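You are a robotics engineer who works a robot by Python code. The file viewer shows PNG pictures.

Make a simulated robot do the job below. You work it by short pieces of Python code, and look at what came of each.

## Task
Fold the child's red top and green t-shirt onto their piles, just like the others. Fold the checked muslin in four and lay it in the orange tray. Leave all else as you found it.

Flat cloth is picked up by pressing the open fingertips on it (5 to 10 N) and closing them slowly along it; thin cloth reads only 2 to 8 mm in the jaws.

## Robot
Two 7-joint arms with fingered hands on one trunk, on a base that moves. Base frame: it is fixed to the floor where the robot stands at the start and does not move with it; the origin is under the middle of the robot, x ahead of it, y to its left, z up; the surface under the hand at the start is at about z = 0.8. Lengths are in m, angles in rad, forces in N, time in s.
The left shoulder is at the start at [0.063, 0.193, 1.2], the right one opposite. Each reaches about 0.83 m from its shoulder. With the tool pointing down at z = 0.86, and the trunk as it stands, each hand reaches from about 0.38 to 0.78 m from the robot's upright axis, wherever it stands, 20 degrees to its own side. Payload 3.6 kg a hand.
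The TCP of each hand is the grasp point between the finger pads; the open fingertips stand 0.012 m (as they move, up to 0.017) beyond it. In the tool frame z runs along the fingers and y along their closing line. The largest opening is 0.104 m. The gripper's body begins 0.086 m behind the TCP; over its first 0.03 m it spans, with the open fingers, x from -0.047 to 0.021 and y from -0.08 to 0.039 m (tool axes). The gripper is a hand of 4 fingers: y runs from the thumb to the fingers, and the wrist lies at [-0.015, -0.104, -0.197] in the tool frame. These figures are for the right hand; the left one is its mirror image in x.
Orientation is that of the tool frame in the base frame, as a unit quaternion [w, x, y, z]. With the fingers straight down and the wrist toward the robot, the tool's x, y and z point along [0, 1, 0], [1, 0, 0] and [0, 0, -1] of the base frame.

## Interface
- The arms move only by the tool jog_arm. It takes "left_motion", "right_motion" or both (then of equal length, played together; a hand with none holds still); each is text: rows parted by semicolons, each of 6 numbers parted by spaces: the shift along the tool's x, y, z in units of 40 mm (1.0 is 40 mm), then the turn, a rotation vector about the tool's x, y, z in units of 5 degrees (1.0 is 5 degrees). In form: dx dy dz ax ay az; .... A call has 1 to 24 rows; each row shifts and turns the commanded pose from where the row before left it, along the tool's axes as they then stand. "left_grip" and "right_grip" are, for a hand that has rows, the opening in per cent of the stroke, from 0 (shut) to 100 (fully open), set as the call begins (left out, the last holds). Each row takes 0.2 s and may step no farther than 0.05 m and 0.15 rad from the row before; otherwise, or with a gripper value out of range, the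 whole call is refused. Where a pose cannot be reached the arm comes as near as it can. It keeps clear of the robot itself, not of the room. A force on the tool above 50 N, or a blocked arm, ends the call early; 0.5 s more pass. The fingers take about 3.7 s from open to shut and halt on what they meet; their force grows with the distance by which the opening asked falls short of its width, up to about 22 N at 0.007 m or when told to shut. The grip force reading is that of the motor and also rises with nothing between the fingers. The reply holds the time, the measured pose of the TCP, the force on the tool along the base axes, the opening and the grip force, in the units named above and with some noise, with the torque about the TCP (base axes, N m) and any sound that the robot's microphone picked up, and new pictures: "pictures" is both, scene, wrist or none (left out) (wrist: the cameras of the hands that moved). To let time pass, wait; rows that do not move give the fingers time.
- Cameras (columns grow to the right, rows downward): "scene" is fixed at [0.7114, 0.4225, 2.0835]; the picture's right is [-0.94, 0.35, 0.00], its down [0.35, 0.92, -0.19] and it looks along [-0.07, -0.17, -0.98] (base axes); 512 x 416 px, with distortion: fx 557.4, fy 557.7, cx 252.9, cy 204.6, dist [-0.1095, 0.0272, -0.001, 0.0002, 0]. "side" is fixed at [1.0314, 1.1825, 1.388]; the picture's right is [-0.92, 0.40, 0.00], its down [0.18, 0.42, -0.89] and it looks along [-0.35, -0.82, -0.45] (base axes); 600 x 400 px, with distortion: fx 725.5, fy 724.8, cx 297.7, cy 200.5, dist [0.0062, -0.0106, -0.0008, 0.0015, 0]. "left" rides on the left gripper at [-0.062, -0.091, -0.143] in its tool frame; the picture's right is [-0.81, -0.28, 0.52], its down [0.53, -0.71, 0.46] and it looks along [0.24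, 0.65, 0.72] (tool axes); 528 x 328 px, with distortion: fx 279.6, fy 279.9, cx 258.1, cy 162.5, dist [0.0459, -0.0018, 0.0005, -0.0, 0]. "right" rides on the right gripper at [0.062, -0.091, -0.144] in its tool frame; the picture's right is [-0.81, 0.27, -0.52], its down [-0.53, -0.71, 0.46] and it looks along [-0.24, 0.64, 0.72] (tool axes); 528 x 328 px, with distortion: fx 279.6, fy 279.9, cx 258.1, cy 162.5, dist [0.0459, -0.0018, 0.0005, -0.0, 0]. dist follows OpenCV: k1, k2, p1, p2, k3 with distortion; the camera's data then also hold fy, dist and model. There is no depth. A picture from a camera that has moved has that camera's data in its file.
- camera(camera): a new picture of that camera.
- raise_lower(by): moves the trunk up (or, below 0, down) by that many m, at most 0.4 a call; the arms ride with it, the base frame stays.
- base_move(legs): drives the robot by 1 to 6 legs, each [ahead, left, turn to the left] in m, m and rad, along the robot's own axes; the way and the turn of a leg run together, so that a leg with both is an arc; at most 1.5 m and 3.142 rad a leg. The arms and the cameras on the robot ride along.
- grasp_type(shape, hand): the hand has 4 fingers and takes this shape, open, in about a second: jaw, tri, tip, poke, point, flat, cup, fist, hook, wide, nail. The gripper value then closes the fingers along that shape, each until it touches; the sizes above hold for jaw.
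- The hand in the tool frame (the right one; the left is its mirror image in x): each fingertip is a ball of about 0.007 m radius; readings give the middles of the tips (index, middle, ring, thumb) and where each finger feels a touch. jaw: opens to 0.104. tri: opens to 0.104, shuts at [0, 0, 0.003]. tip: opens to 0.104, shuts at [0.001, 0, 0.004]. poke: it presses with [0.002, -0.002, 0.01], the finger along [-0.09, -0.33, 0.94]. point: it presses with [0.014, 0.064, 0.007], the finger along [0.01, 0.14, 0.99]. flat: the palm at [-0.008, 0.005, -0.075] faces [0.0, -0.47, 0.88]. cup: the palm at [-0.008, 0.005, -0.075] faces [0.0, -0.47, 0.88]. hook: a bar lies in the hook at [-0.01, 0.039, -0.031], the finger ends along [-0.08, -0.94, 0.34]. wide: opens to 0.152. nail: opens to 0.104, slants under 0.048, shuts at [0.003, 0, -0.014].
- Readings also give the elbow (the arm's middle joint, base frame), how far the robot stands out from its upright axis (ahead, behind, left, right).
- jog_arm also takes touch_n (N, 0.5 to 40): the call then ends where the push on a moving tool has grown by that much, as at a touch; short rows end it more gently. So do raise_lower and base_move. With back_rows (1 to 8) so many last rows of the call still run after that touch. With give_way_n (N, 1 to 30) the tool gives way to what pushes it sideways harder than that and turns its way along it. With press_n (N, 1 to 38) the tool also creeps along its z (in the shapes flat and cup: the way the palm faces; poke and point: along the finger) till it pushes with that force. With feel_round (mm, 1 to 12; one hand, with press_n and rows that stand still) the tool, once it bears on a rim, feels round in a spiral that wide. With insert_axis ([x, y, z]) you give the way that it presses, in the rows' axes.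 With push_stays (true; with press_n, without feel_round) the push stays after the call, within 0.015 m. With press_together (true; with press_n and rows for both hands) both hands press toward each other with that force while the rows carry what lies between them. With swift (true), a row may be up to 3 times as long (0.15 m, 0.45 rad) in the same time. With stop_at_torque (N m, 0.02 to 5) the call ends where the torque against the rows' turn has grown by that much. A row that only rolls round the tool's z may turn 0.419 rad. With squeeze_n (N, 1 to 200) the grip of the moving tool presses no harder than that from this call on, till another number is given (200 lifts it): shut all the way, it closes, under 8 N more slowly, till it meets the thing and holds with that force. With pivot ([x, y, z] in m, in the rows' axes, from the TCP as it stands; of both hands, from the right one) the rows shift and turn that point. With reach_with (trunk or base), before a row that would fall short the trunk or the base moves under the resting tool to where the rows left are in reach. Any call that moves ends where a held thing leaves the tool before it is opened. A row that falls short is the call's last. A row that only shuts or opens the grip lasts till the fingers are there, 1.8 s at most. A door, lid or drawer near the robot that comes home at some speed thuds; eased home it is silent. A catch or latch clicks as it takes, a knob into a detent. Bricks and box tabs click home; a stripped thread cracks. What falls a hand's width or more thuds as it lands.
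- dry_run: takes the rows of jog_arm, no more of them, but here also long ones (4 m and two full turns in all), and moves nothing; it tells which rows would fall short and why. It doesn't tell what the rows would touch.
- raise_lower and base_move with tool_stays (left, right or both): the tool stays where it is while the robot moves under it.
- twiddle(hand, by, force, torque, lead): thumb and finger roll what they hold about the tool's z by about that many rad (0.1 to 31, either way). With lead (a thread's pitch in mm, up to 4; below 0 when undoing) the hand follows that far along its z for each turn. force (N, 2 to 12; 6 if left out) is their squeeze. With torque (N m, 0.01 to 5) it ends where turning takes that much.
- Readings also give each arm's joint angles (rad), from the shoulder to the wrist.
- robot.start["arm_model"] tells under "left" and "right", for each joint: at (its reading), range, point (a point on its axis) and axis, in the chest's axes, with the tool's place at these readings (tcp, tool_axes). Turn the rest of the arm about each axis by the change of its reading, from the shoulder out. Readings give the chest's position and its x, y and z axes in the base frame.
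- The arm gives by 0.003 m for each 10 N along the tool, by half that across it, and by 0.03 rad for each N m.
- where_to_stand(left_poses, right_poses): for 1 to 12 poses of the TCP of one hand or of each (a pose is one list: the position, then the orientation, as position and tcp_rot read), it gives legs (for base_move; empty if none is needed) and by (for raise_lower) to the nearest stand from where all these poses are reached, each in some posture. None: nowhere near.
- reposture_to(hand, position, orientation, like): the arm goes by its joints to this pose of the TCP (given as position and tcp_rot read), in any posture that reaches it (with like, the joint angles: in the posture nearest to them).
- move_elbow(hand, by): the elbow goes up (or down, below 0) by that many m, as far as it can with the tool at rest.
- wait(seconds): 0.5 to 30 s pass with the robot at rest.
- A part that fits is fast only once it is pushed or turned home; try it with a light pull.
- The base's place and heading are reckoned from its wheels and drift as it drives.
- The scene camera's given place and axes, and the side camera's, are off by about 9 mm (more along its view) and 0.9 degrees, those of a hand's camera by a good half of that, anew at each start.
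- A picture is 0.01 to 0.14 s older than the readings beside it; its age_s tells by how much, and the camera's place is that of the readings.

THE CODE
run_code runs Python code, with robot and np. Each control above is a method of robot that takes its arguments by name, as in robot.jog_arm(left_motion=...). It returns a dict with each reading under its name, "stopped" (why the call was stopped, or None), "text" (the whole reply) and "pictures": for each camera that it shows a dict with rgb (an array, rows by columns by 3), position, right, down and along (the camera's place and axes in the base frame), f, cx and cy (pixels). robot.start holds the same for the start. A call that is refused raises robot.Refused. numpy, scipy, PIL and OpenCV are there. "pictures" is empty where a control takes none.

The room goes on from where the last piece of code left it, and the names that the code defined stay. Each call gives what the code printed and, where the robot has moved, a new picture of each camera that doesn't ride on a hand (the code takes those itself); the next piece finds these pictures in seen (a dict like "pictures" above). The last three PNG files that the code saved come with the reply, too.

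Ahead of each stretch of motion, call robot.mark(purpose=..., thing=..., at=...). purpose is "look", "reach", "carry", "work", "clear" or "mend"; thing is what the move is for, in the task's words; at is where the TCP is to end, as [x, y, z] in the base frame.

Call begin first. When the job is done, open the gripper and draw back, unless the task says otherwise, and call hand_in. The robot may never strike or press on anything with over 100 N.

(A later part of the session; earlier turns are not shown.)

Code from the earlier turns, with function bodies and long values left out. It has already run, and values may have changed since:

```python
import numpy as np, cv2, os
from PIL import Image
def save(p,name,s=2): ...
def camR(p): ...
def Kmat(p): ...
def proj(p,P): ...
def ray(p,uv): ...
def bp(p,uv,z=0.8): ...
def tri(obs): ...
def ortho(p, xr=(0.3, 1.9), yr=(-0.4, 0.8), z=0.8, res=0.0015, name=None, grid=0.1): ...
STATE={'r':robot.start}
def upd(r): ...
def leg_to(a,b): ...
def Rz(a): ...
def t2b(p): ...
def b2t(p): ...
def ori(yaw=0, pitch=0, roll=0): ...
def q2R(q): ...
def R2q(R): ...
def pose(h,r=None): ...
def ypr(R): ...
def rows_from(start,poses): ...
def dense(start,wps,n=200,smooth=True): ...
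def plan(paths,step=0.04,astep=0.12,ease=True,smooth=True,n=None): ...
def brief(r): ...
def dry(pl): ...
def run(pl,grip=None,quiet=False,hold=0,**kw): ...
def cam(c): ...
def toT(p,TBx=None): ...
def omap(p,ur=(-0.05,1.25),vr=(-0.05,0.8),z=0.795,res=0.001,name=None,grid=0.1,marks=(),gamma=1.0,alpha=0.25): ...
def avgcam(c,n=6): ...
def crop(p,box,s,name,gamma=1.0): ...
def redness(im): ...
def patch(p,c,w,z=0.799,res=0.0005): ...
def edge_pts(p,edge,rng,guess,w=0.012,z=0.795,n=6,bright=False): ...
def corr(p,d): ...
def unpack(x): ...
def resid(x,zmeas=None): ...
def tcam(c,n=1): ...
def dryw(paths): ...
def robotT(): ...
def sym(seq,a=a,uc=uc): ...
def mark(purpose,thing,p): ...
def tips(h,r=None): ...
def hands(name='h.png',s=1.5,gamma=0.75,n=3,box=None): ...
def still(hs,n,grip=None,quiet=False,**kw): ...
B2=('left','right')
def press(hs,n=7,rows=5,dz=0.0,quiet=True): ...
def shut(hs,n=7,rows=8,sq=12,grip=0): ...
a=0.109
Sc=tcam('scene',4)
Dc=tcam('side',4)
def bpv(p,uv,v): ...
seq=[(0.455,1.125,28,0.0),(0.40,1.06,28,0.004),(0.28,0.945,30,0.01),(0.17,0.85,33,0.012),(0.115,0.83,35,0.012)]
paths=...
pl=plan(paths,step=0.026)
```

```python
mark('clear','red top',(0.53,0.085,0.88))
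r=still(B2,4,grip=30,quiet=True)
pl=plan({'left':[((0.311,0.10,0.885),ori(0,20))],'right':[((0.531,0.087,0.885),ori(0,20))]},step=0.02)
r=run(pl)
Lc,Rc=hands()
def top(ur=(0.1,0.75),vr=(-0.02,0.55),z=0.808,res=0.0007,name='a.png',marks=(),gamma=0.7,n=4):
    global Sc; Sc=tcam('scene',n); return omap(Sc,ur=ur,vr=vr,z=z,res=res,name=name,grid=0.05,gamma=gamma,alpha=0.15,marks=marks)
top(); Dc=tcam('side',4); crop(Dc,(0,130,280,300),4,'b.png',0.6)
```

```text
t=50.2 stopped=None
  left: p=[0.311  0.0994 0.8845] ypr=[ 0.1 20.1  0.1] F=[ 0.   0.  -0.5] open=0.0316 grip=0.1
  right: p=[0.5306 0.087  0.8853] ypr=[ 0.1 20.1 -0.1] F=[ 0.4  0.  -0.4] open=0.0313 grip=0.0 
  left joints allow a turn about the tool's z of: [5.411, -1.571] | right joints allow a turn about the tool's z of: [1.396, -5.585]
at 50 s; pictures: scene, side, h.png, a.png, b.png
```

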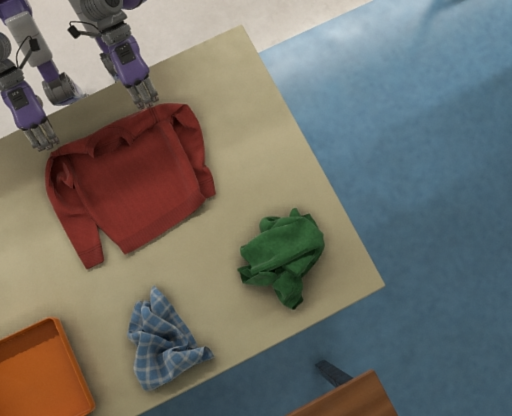

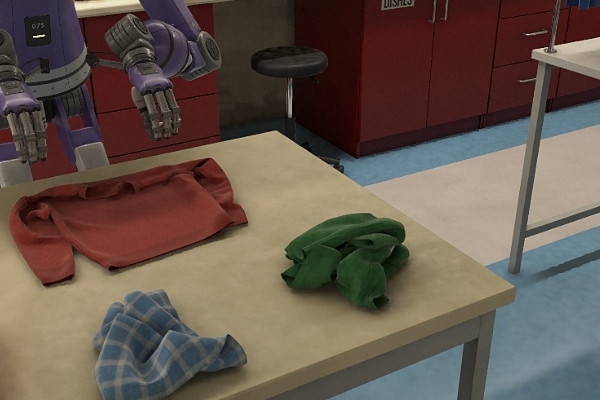

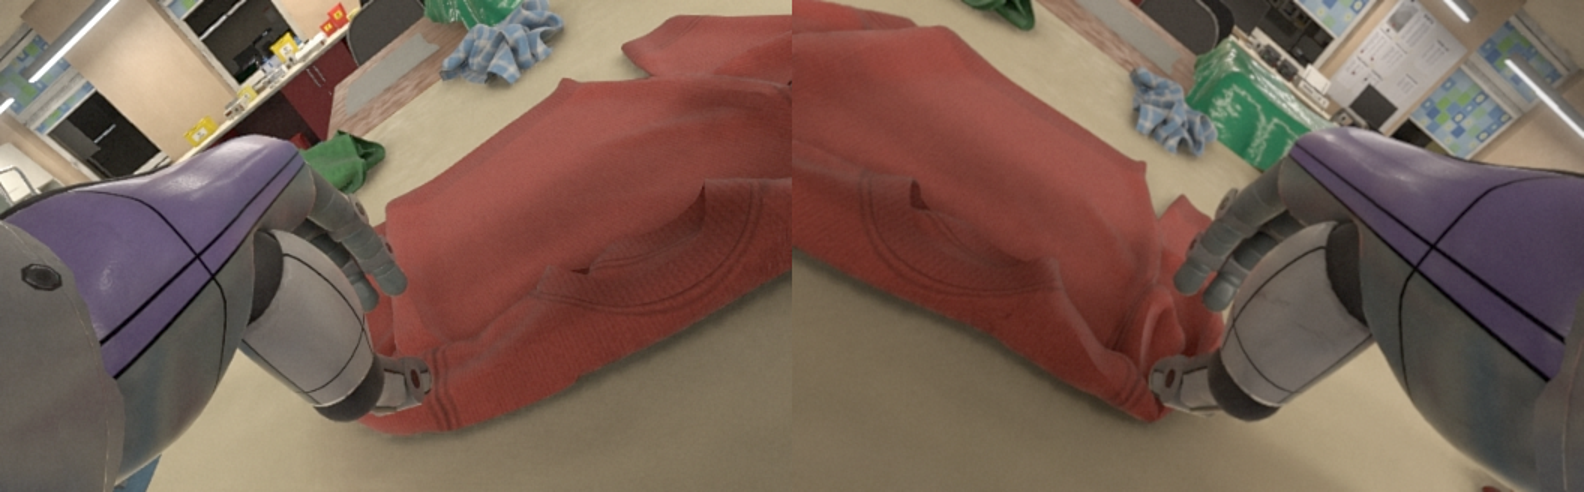

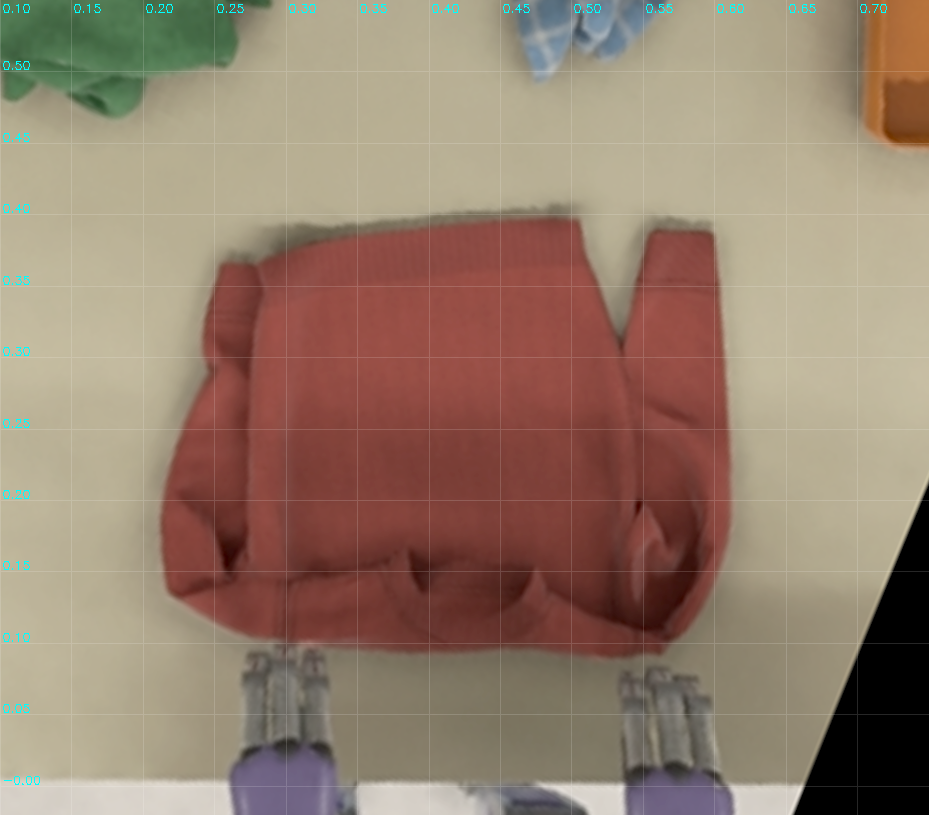

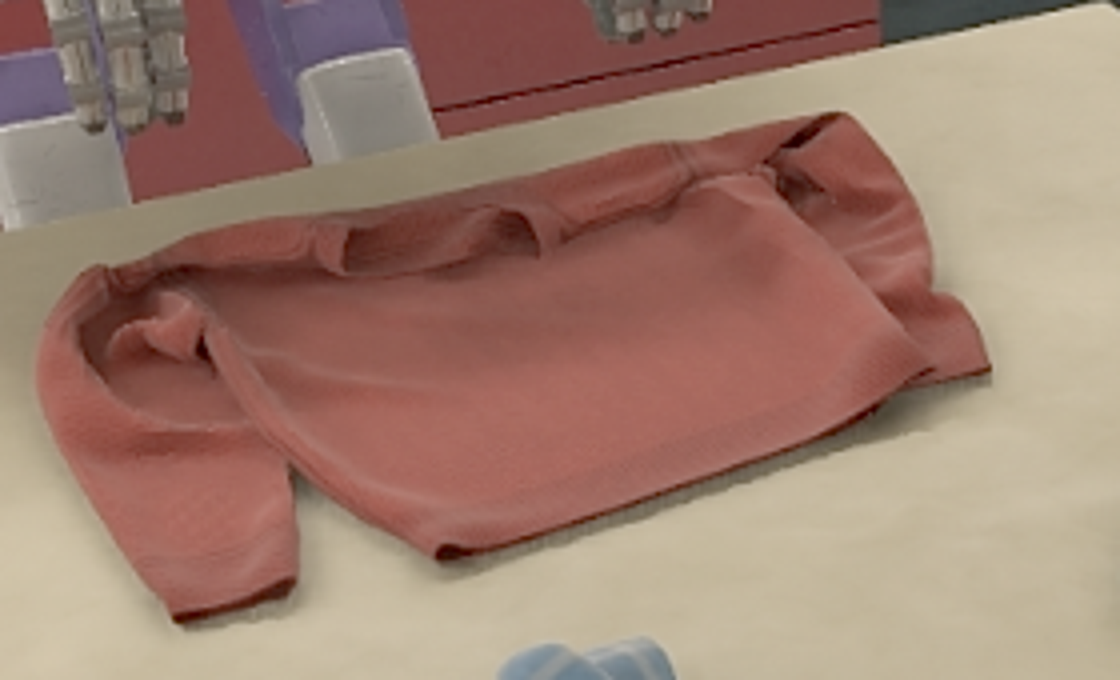

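```python
crop(Lc,(250,60,528,300),4,'a.png',0.75); crop(Rc,(0,60,278,300),4,'b.png',0.75)
def SP(u,v,z=0.808): return (Sc,proj(Sc,[u,v,z])[0])
print('collar tip L',tri([SP(0.385,0.165),(Dc,(135.0,193.8))]),tri([(Lc,(364,178)),(Rc,(80,117))]))
print('collar tip R',tri([SP(0.477,0.152),(Dc,(86.0,197.8))]),tri([(Lc,(470,120)),(Rc,(176,172))]))
print('hem L',tri([SP(0.283,0.364),(Dc,(232.5,222))]),'hem R',tri([SP(0.505,0.397),(Dc,(109,267))]))
print('cuff L',tri([SP(0.254,0.365),(Dc,(247,222))]),'cuff R',tri([SP(0.599,0.388),(Dc,(43.3,283.5))]))
print('L seam',tri([SP(0.30,0.147),(Dc,(172.5,174))]), 'L elbow',tri([SP(0.217,0.135),(Dc,(210,158.5))]))
```

```text
collar tip L (array([0.3847, 0.1637, 0.8037]), [np.float64(0.0006174615957798732), np.float64(0.0006174615957800021)]) (array([0.3817, 0.1664, 0.8122]), [np.float64(0.002308953864710685), np.float64(0.0023089538647104563)])
collar tip R (array([0.4737, 0.1556, 0.8148]), [np.float64(0.0024949794223479787), np.float64(0.00249497942234809)]) (array([0.4725, 0.1605, 0.8175]), [np.float64(0.0026623467048238754), np.float64(0.002662346704823961)])
hem L (array([0.2822, 0.3651, 0.8109]), [np.float64(0.0010065691621590571), np.float64(0.001006569162159091)]) hem R (array([0.5042, 0.3975, 0.8094]), [np.float64(0.0006109524245788386), np.float64(0.0006109524245786277)])
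cuff L (array([0.2537, 0.3639, 0.8025]), [np.float64(0.00015733462693568226), np.float64(0.00015733462693556054)]) cuff R (array([0.5996, 0.3875, 0.8055]), [np.float64(8.851911078481315e-06), np.float64(8.851911078567602e-06)])
L seam (array([0.3019, 0.1503, 0.819 ]), [np.float64(0.00207543097234323), np.float64(0.002075430972343335)]) L elbow (array([0.2204, 0.1428, 0.8303]), [np.float64(0.0021198264450835256), np.float64(0.0021198264450835377)])
at 50 s; pictures: a.png, b.png
```

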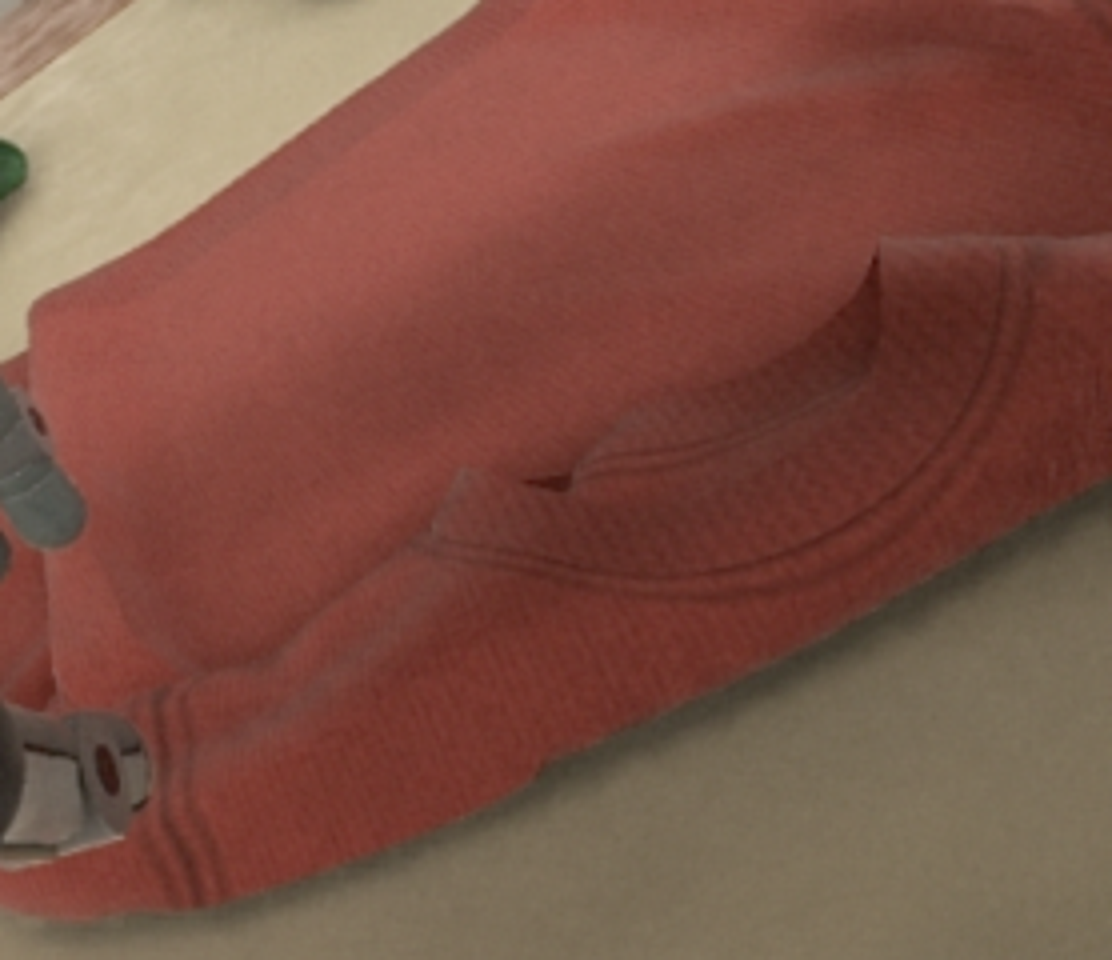

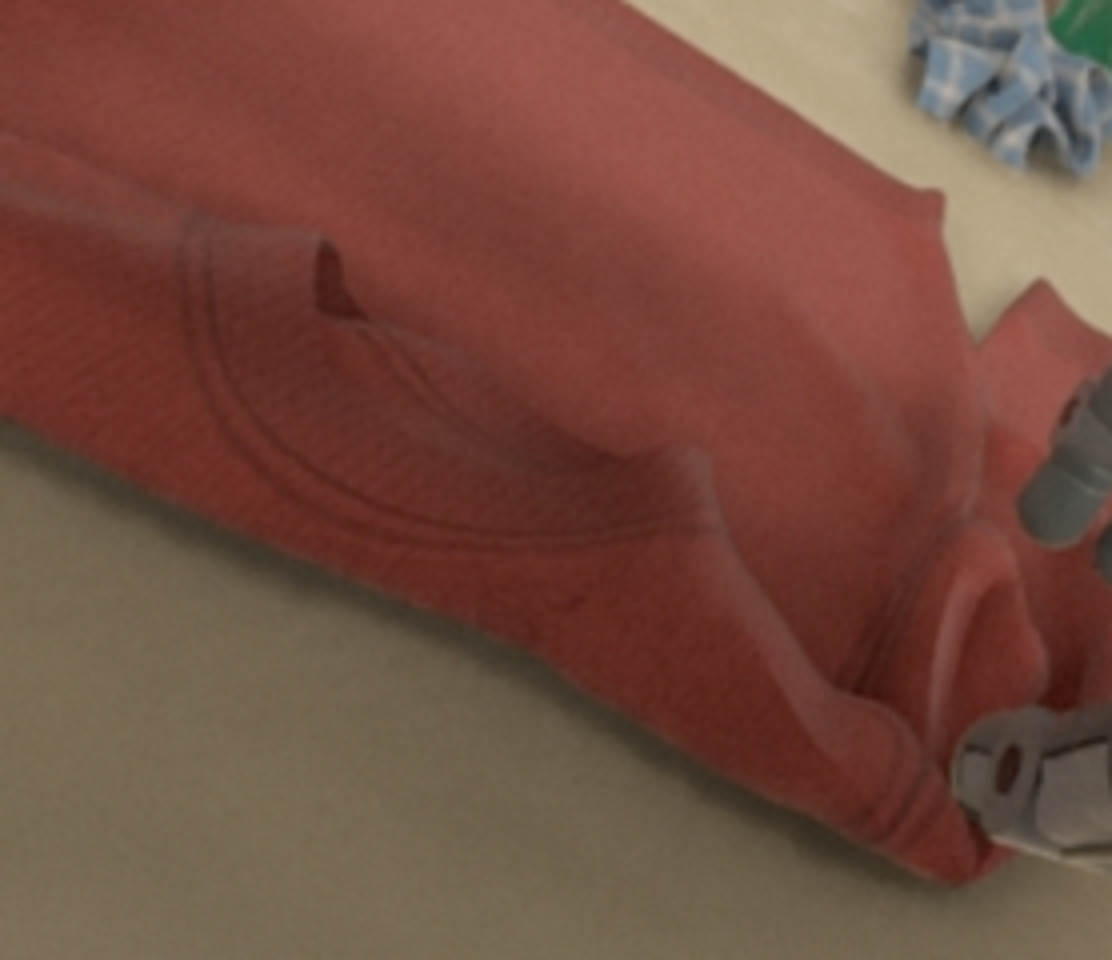

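```python
def tipoff(h,g,which='middle'):
    y=0.0075+0.052*g/100; s=1 if h=='right' else -1
    return np.array({'middle':(-0.011*s,y,0.004),'index':(0.006*s,y,0.004),'thumb':(0,-y,0.003)}[which])
def bytip(h,p,R,g,which='middle'): return (np.array(p,float)-R.apply(tipoff(h,g,which)),R)
def sweep(pitch,yaw,g=70):
    seq=[(0.185,0.85),(0.18,0.8145),(0.13,0.8135),(0.08,0.8135),(0.04,0.8145),(0.02,0.85)]
    return {'left':[bytip('left',(0.352,v,z+0.001),ori(-yaw,pitch if v>0.1 else pitch*0.3),g) for v,z in seq],'right':[bytip('right',(0.492,v-0.005,z),ori(yaw,pitch if v>0.1 else pitch*0.3),g) for v,z in seq]}
for pch,yw in((-15,25),(-10,25),(-10,35)):
    print(pch,yw,dry(plan(sweep(pch,yw),step=0.025)))
print(STATE['r']['left_joint angles'],STATE['r']['right_joint angles'],b2t(STATE['r']['left_elbow']),b2t(STATE['r']['right_elbow']))
```

```text
-15 25 left hand would fall short: row 16, 17 (row 16: joint 4 at its end (1 is at the shoulder); short by 0.011 m and 0.0 rad; the last pose is in reach with the trunk moved by 0.05 m; with reach_with the robot looks for a place from which the rows are in reach)
right hand would fall short: row 16, 17 (row 16: joint 4 at its end (1 is at the shoulder); short by 0.018 m and 0.0 rad; the last pose is in reach with the trunk moved by 0.05 m; with reach_with the robot looks for a place from which the rows are in reach)
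left fingertips at the last pose, as now bent (base frame): [[0.825, -0.192, 0.853], [0.808, -0.189, 0.853], [0.792, -0.185, 0.857], [0.809, -0.237, 0.857]]
right fingertips at the last pose, as now bent (base frame): [[0.95, -0.171, 0.852], [0.963, -0.159, 0.851], [0.976, -0.15, 0.854], [0.983, -0.203, 0.856]]
-10 25 left hand would fall short: row 15, 16 (row 15: joint 4 at its end (1 is at the shoulder); short by 0.013 m and 0.0 rad; the last pose is in reach with the trunk moved by 0.05 m; with reach_with the robot looks for a place from which the rows are in reach)
right hand would fall short: row 15, 16 (row 15: joint 4 at its end (1 is at the shoulder); short by 0.02 m and 0.0 rad; the last pose is in reach with the trunk moved by 0.05 m; with reach_with the robot looks for a place from which the rows are in reach)
left fingertips at the last pose, as now bent (base frame): [[0.824, -0.193, 0.852], [0.808, -0.189, 0.852], [0.791, -0.185, 0.856], [0.808, -0.237, 0.856]]
right fingertips at the last pose, as now bent (base frame): [[0.95, -0.17, 0.851], [0.963, -0.159, 0.851], [0.976, -0.15, 0.854], [0.983, -0.203, 0.854]]
-10 35 left hand would fall short: row 16, 17 (row 16: joint 4 at its end (1 is at the shoulder); short by 0.007 m and 0.0 rad; the last pose is in reach with the trunk moved by 0.05 m; with reach_with the robot looks for a place from which the rows are in reach)
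right hand would fall short: row 16, 17 (row 16: joint 4 at its end (1 is at the shoulder); short by 0.016 m and 0.0 rad; the last pose is in reach with the trunk moved by 0.05 m; with reach_with the robot looks for a place from which the rows are in reach)
left fingertips at the last pose, as now bent (base frame): [[0.82, -0.194, 0.852], [0.804, -0.187, 0.852], [0.789, -0.181, 0.856], [0.797, -0.235, 0.856]]
right fingertips at the last pose, as now bent (base frame): [[0.955, -0.17, 0.851], [0.966, -0.157, 0.851], [0.977, -0.145, 0.854], [0.993, -0.197, 0.854]]
[0.482, 0.552, -0.663, 2.424, -0.258, -1.381, 0.833] [1.049, 0.846, -1.349, 2.473, -0.223, -1.604, 1.433] [ 0.0865 -0.2345  0.927 ] [ 0.8321 -0.1131  1.017 ]
at 50 s; pictures: scene, side
```

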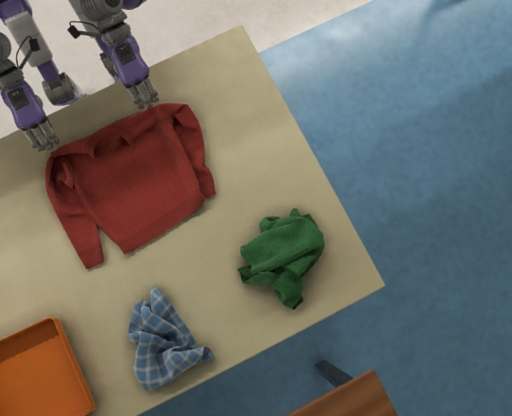

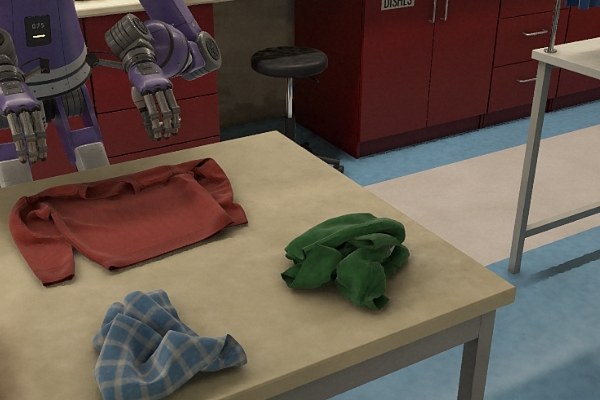

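```python
g=70
def sw(seq,yaw=25): return {'left':[bytip('left',(0.352,v,z+0.001),ori(-yaw,p),g) for v,z,p in seq],'right':[bytip('right',(0.492,v-0.005,z),ori(yaw,p),g) for v,z,p in seq]}
w=sw([(0.18,0.845,-10),(0.182,0.8135,-14)])
mark('mend','red top',w['right'][-1][0])
r=run(plan(w,step=0.025,astep=0.1),grip={'left':g,'right':g})
print(tips('left'),tips('right'))
r=run(plan(sw([(0.105,0.8135,-12)]),step=0.015))
Lc,Rc=hands(); Dc=tcam('side',3); crop(Dc,(0,130,280,300),4,'b.png',0.6)
```

```text
t=52.5 stopped=None
  left: p=[0.3446 0.1391 0.8292] ypr=[-25.2 -14.   -0.1] F=[-0.1  0.2 -0.1] open=0.0713 grip=0.0
  right: p=[0.5003 0.135  0.8274] ypr=[ 25.  -14.2  -0. ] F=[0.1 0.2 0. ] open=0.0732 grip=0.0 
  left joints allow a turn about the tool's z of: [2.618, -0.873] | right joints allow a turn about the tool's z of: [1.571, -3.316]
[[0.367  0.1738 0.8153]
 [0.3519 0.1807 0.8148]
 [0.3374 0.1886 0.8189]
 [0.3259 0.1008 0.837 ]] [[0.478  0.1698 0.8122]
 [0.4922 0.1764 0.8133]
 [0.5066 0.1848 0.8162]
 [0.5184 0.0957 0.8354]]
t=54.2 stopped=None
  left: p=[0.3442 0.0625 0.8279] ypr=[-25.1 -11.7   0.1] F=[-0.   0.3  0.2] open=0.0713 grip=0.2
  right: p=[0.499  0.0567 0.8266] ypr=[ 24.9 -11.6   0.2] F=[-0.1  0.5  0. ] open=0.0734 grip=0.0 
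  left joints allow a turn about the tool's z of: [3.84, -0.698] | right joints allow a turn about the tool's z of: [1.92, -3.84]
at 54 s; pictures: scene, side, h.png, b.png
```

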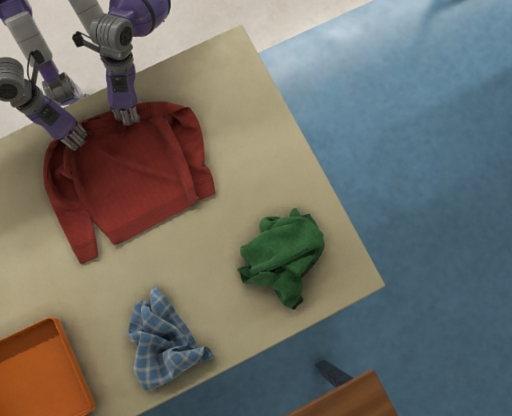

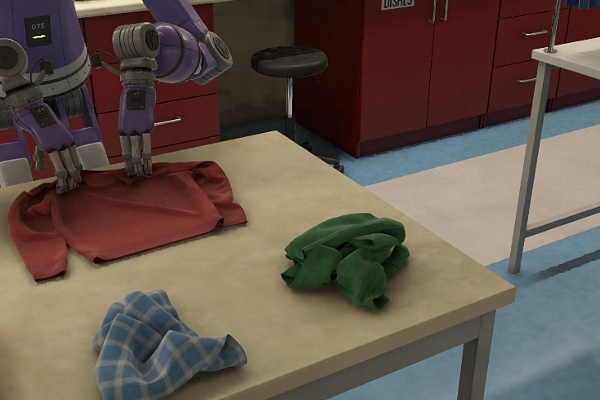

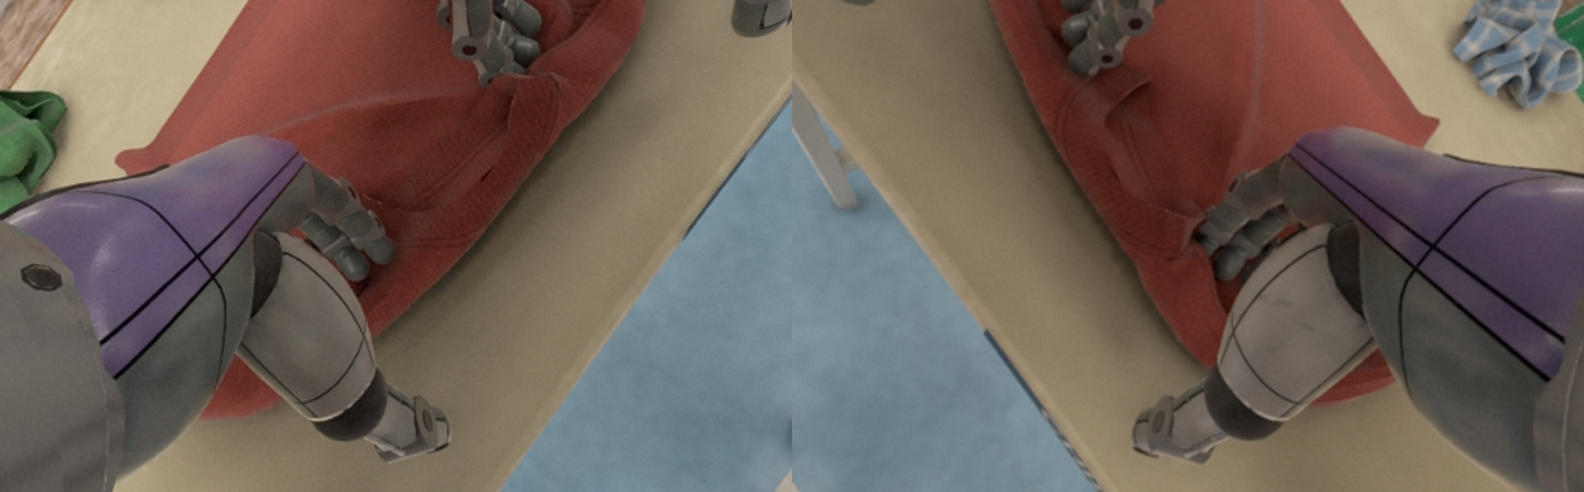

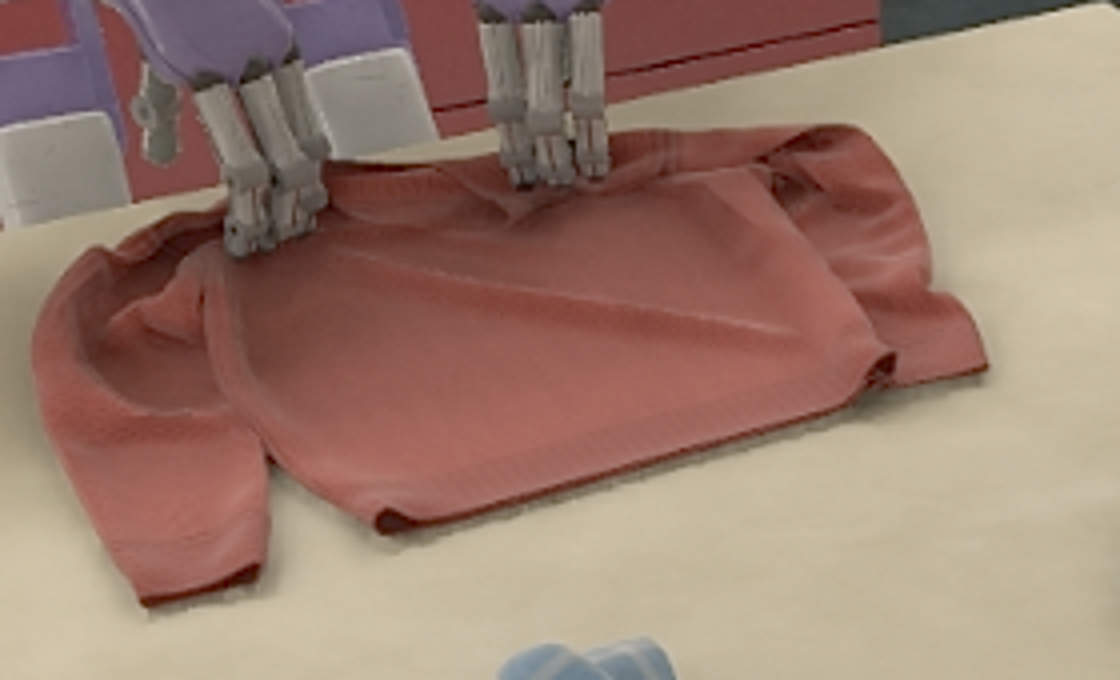

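```python
top(); crop(Lc,(180,0,440,230),4.5,'b.png',0.65); crop(Rc,(110,0,370,260),4.2,'c.png',0.65)
```

```text
at 54 s; pictures: a.png, b.png, c.png
```

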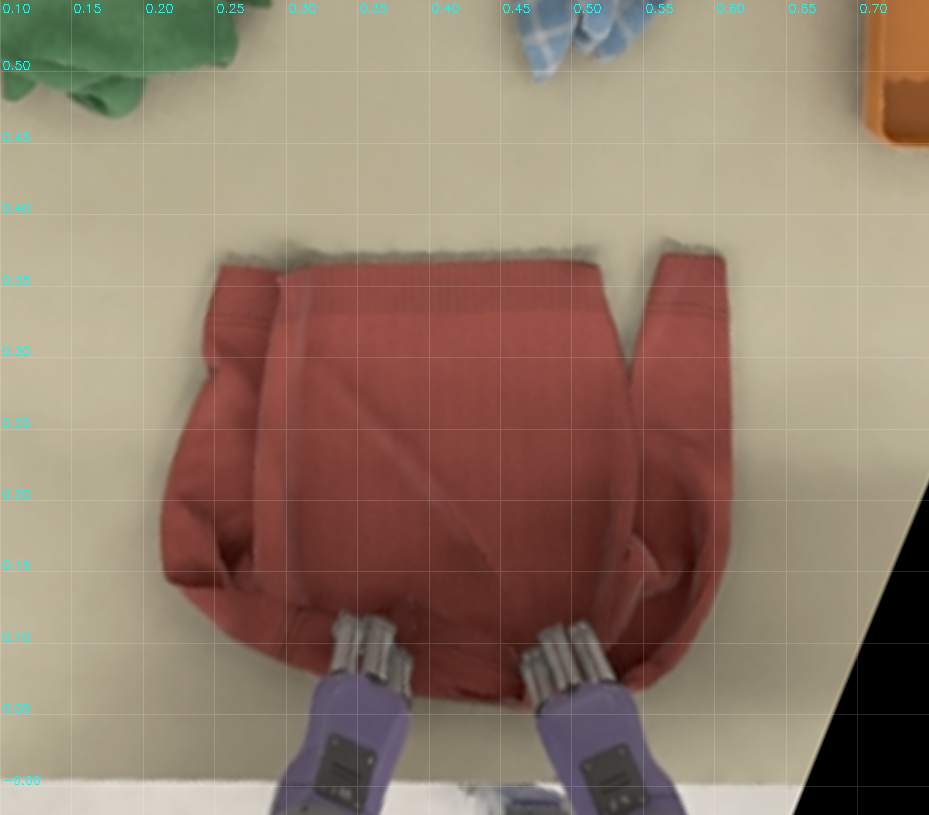

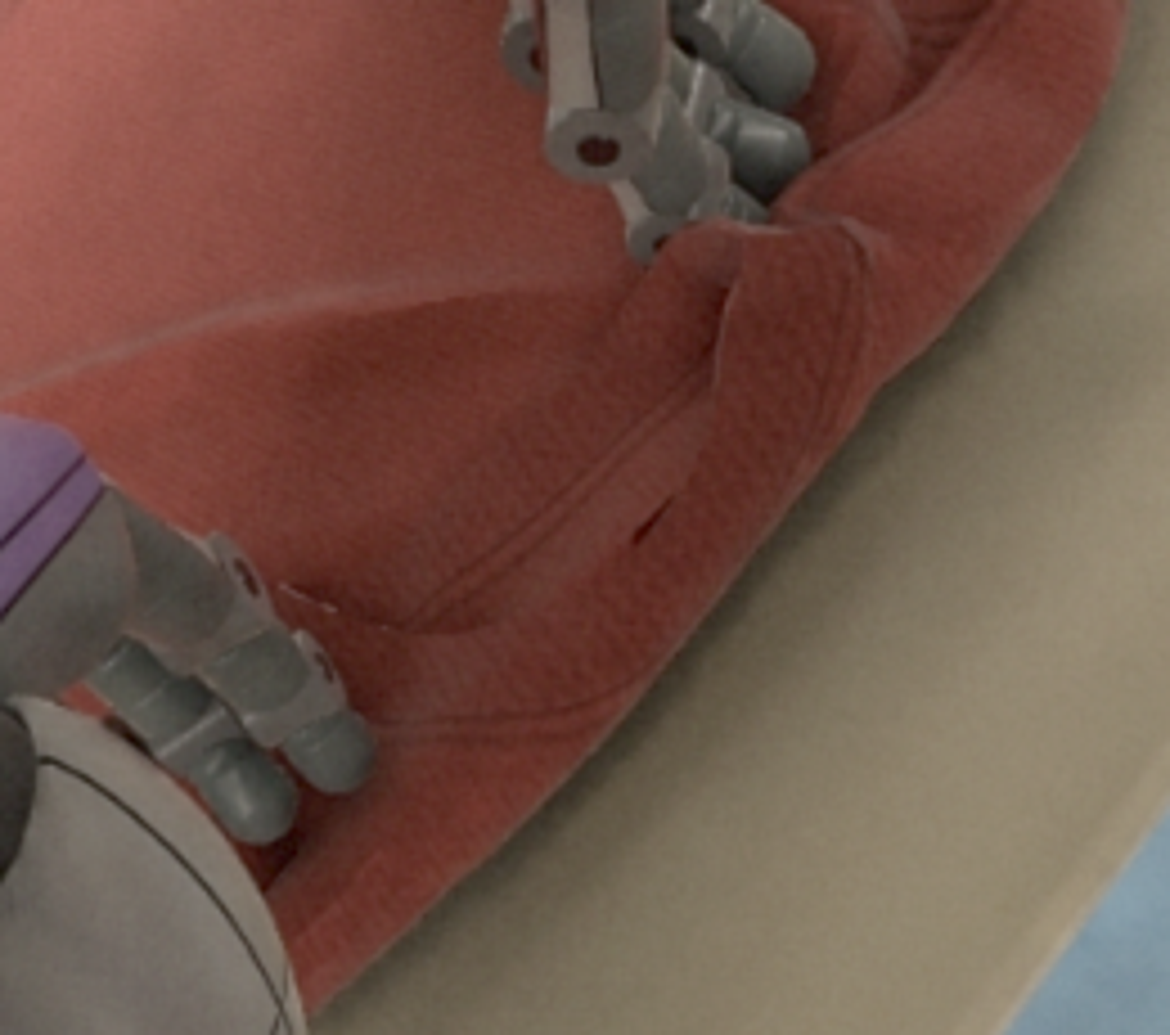

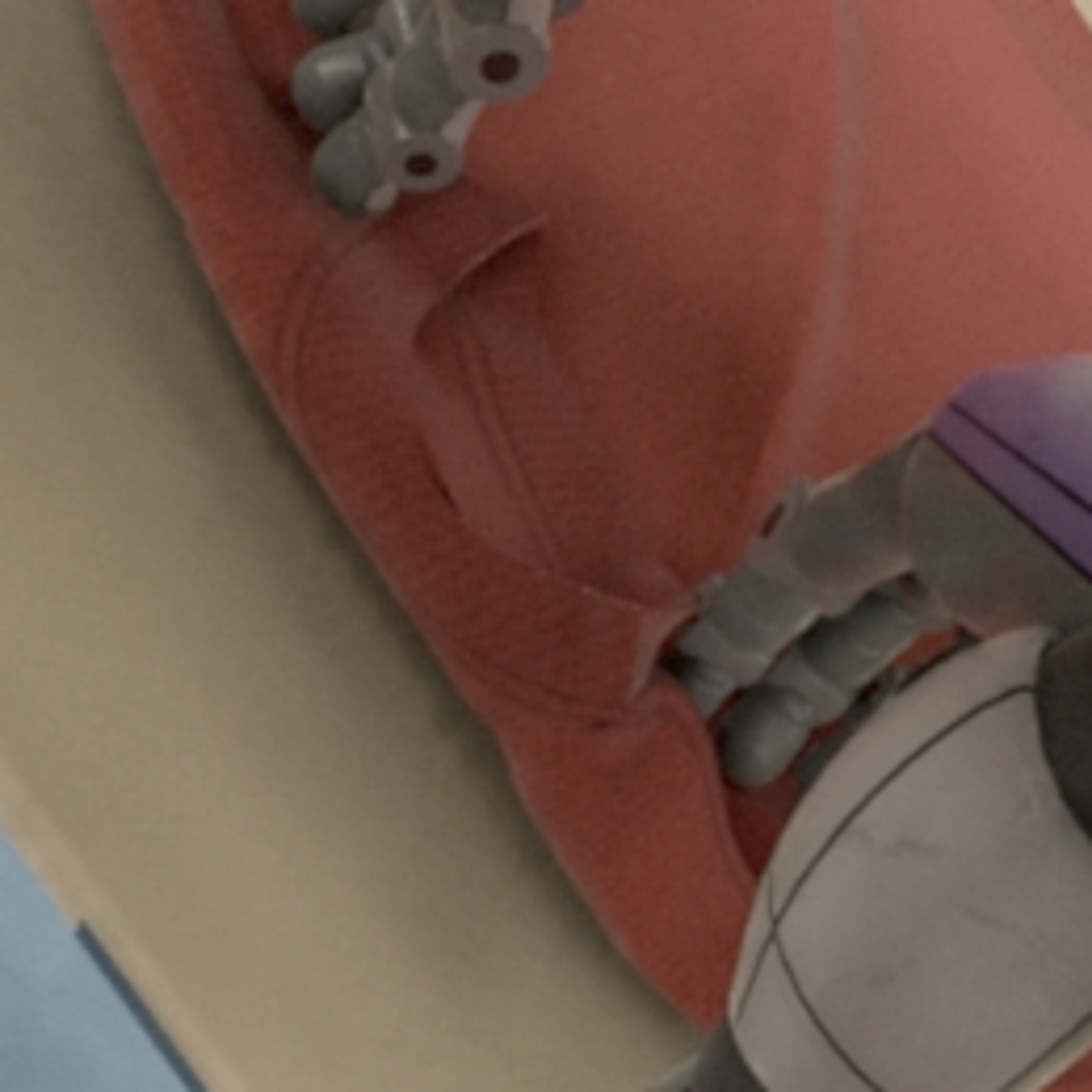

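```python
w=sw([(0.088,0.828,-12),(0.065,0.838,-8),(0.04,0.832,-2)],yaw=28)
pl=plan(w,step=0.014); print(dry(pl).split('\n')[:2])
mark('mend','red top',w['right'][-1][0])
r=run(pl)
Lc,Rc=hands(); Dc=tcam('side',3); crop(Dc,(0,130,280,300),4,'b.png',0.6)
```

```text
['right hand would fall short: row 7 (row 7: joint 4 at its end (1 is at the shoulder); short by 0.004 m and 0.017 rad; the last pose is in reach with the trunk moved by 0.05 m; with reach_with the robot looks for a place from which the rows are in reach)', 'left fingertips at the last pose, as now bent (base frame): [[0.825, -0.154, 0.833], [0.808, -0.149, 0.833], [0.792, -0.144, 0.837], [0.796, -0.236, 0.837]]']
t=56.2 stopped=None
  left: p=[ 0.3421 -0.0037  0.8388] ypr=[-27.9  -2.1   0.2] F=[-0.2  0.1  0.1] open=0.0713 grip=0.0
  right: p=[ 0.503  -0.0047  0.8387] ypr=[28.  -3.   0.1] F=[0.4 0.4 0.1] open=0.0732 grip=0.1 
  right hand out of reach, approached as far as the arm can: row 7 (row 7: joint 4 at its end (1 is at the shoulder); short by 0.004 m and 0.017 rad) | left joints allow a turn about the tool's z of: [4.887, -1.222] | right joints allow a turn about the tool's z of: [0.0, -4.538]
at 56 s; pictures: scene, side, h.png, b.png
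```

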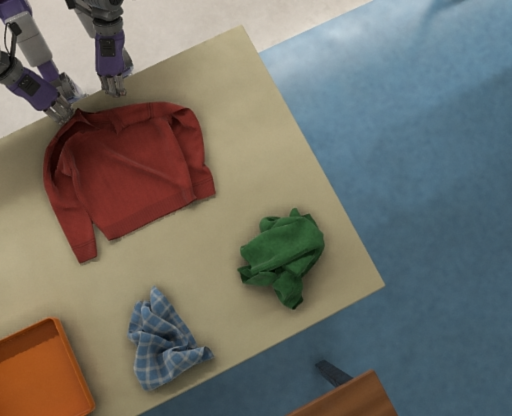

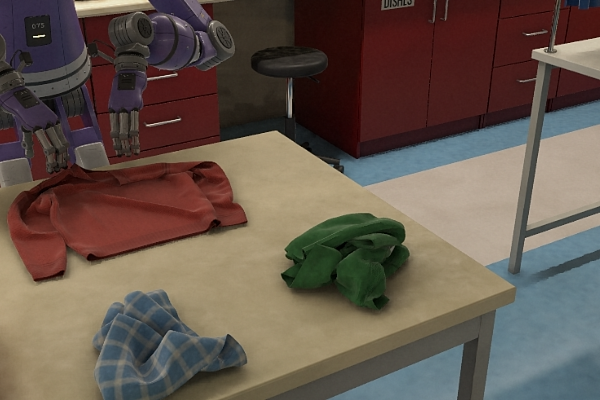

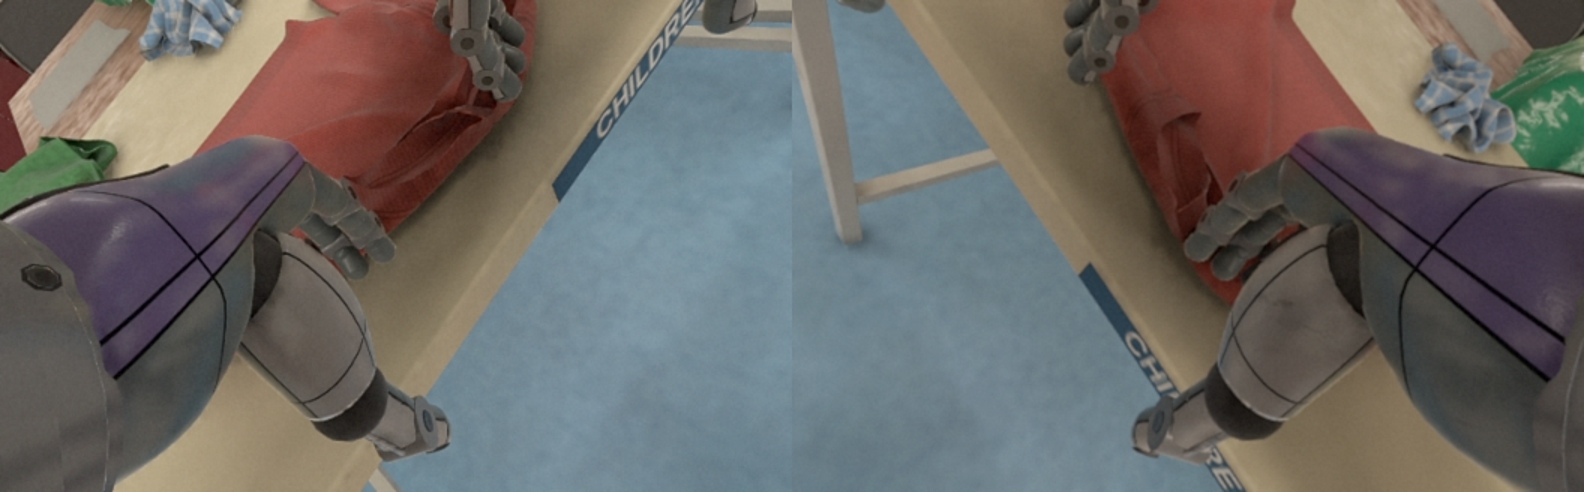

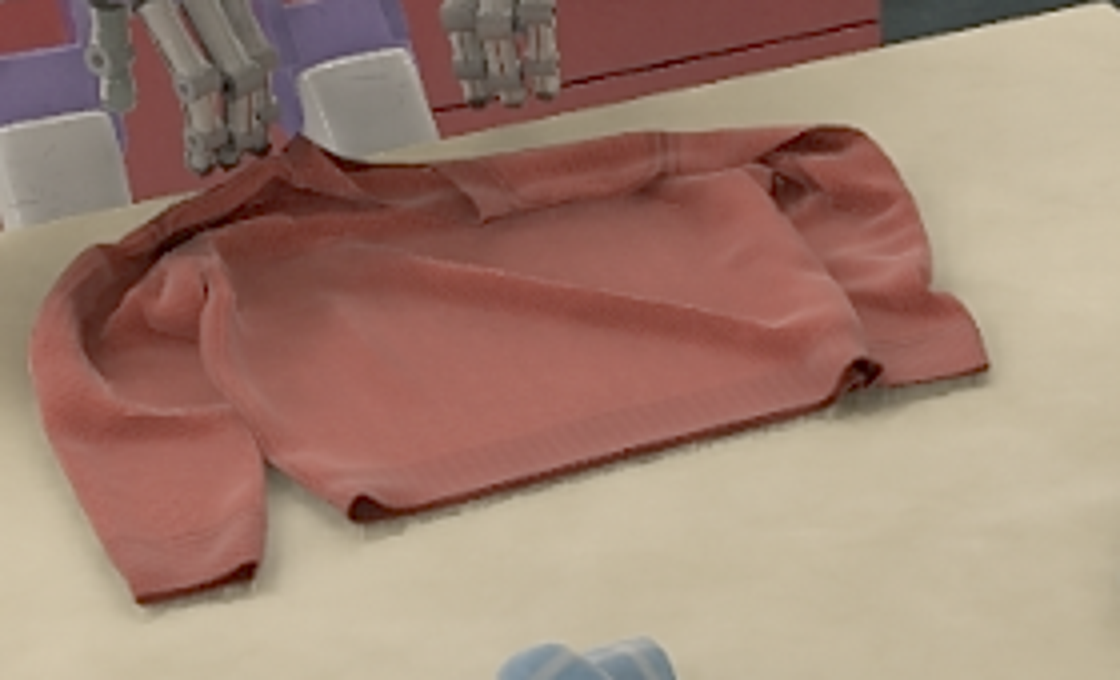

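```python
top()
def facemap(p,ur,zr,v=0.0,res=0.0006):
    us=np.arange(ur[0],ur[1],res); zs=np.arange(zr[1],zr[0],-res); U,Zz=np.meshgrid(us,zs)
    uv=np.nan_to_num(proj(p,np.stack([U.ravel(),np.full(U.size,v),Zz.ravel()],1)),nan=-10).astype(np.float32).reshape(len(zs),len(us),2)
    return cv2.remap(np.ascontiguousarray(p['rgb']),uv[...,0],uv[...,1],cv2.INTER_CUBIC)
Image.fromarray(np.concatenate([facemap(Lc,(0.35,0.9),(0.74,0.82)),facemap(Rc,(0.35,0.9),(0.74,0.82))],0)).save('b.png')
```

```text
at 56 s; pictures: a.png, b.png
```

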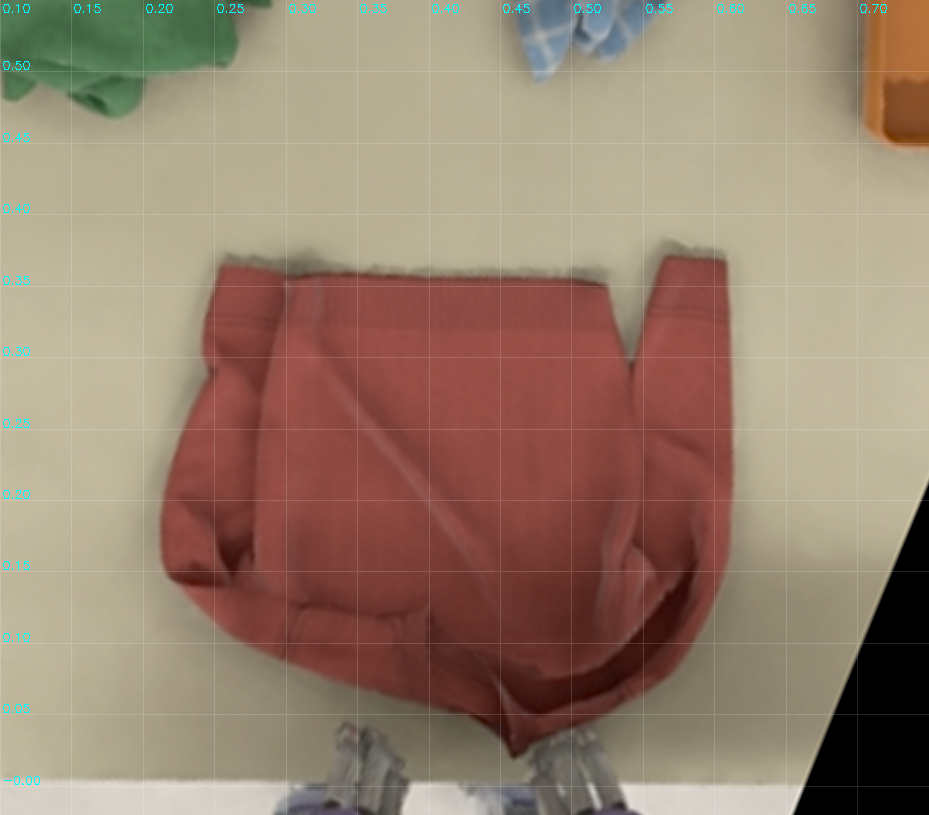

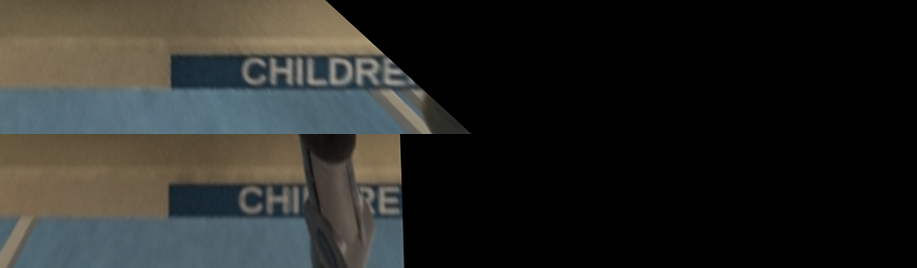

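```python
w={'left':[((0.335,0.0,0.885),ori(-25,3)),((0.285,0.24,0.885),ori(-14,3)),((0.268,0.322,0.845),ori(-10,0)),((0.268,0.322,0.82),ori(-10,0))],
   'right':[((0.512,0.0,0.885),ori(22,3)),((0.565,0.24,0.885),ori(6,3)),((0.58,0.327,0.845),ori(0,0)),((0.58,0.327,0.82),ori(0,0))]}
mark('reach','red top',(0.58,0.327,0.813))
r=run(plan(w,step=0.04),grip={'left':46,'right':46})
r=press(B2,8,dz=0.004,rows=4)
r=shut(B2,8,rows=9,sq=12)
Lc,Rc=hands(box=(150,100,380,328),s=3.2)
```

```text
t=56.8 stopped=None
  left: p=[ 0.3409 -0.0018  0.8466] ypr=[-27.5  -1.8   0.2] F=[-0.1  0.1  0.1] open=0.0537 grip=3.1
  right: p=[ 0.5023 -0.0047  0.8396] ypr=[28.  -3.2  0.1] F=[ 0.2  0.3 -0.3] open=0.0554 grip=0.2 
  left hand out of reach, approached as far as the arm can: row 1 (row 1: joint 4 at its end (1 is at the shoulder); short by 0.011 m and 0.017 rad) | right hand out of reach, approached as far as the arm can: row 1 (row 1: joint 4 at its end (1 is at the shoulder); short by 0.019 m and 0.052 rad) | left joints allow a turn about the tool's z of: [5.061, 0.0] | right joints allow a turn about the tool's z of: [0.0, -4.538]
press left z 0.8269 F [-0.1  0.   0.1] centre of load (tool) [-0.061 -0.037 -0.049] None
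press right z 0.8195 F [-0.1  0.2  0. ] centre of load (tool) [-0.087 -0.027 -0.099] None
shut left p [ 0.3402 -0.0023  0.815 ] open 0.0 grip 2.9 F [-0.1, 0.1, 0.2] tips [[-0.0071, 0.0048, 0.0035], [0.011, 0.003, 0.0032], [0.0288, 0.0041, -0.0001], [0.0006, -0.0064, 0.003]] None
shut right p [ 0.5022 -0.0044  0.8117] open 0.0 grip 3.2 F [0.3, 1.1, 8.6] tips [[0.0051, 0.0034, 0.0026], [-0.011, 0.0017, 0.0026], [-0.0272, 0.0045, 0.0014], [-0.0005, -0.0059, 0.003]] None
at 65 s; pictures: scene, side, h.png
```

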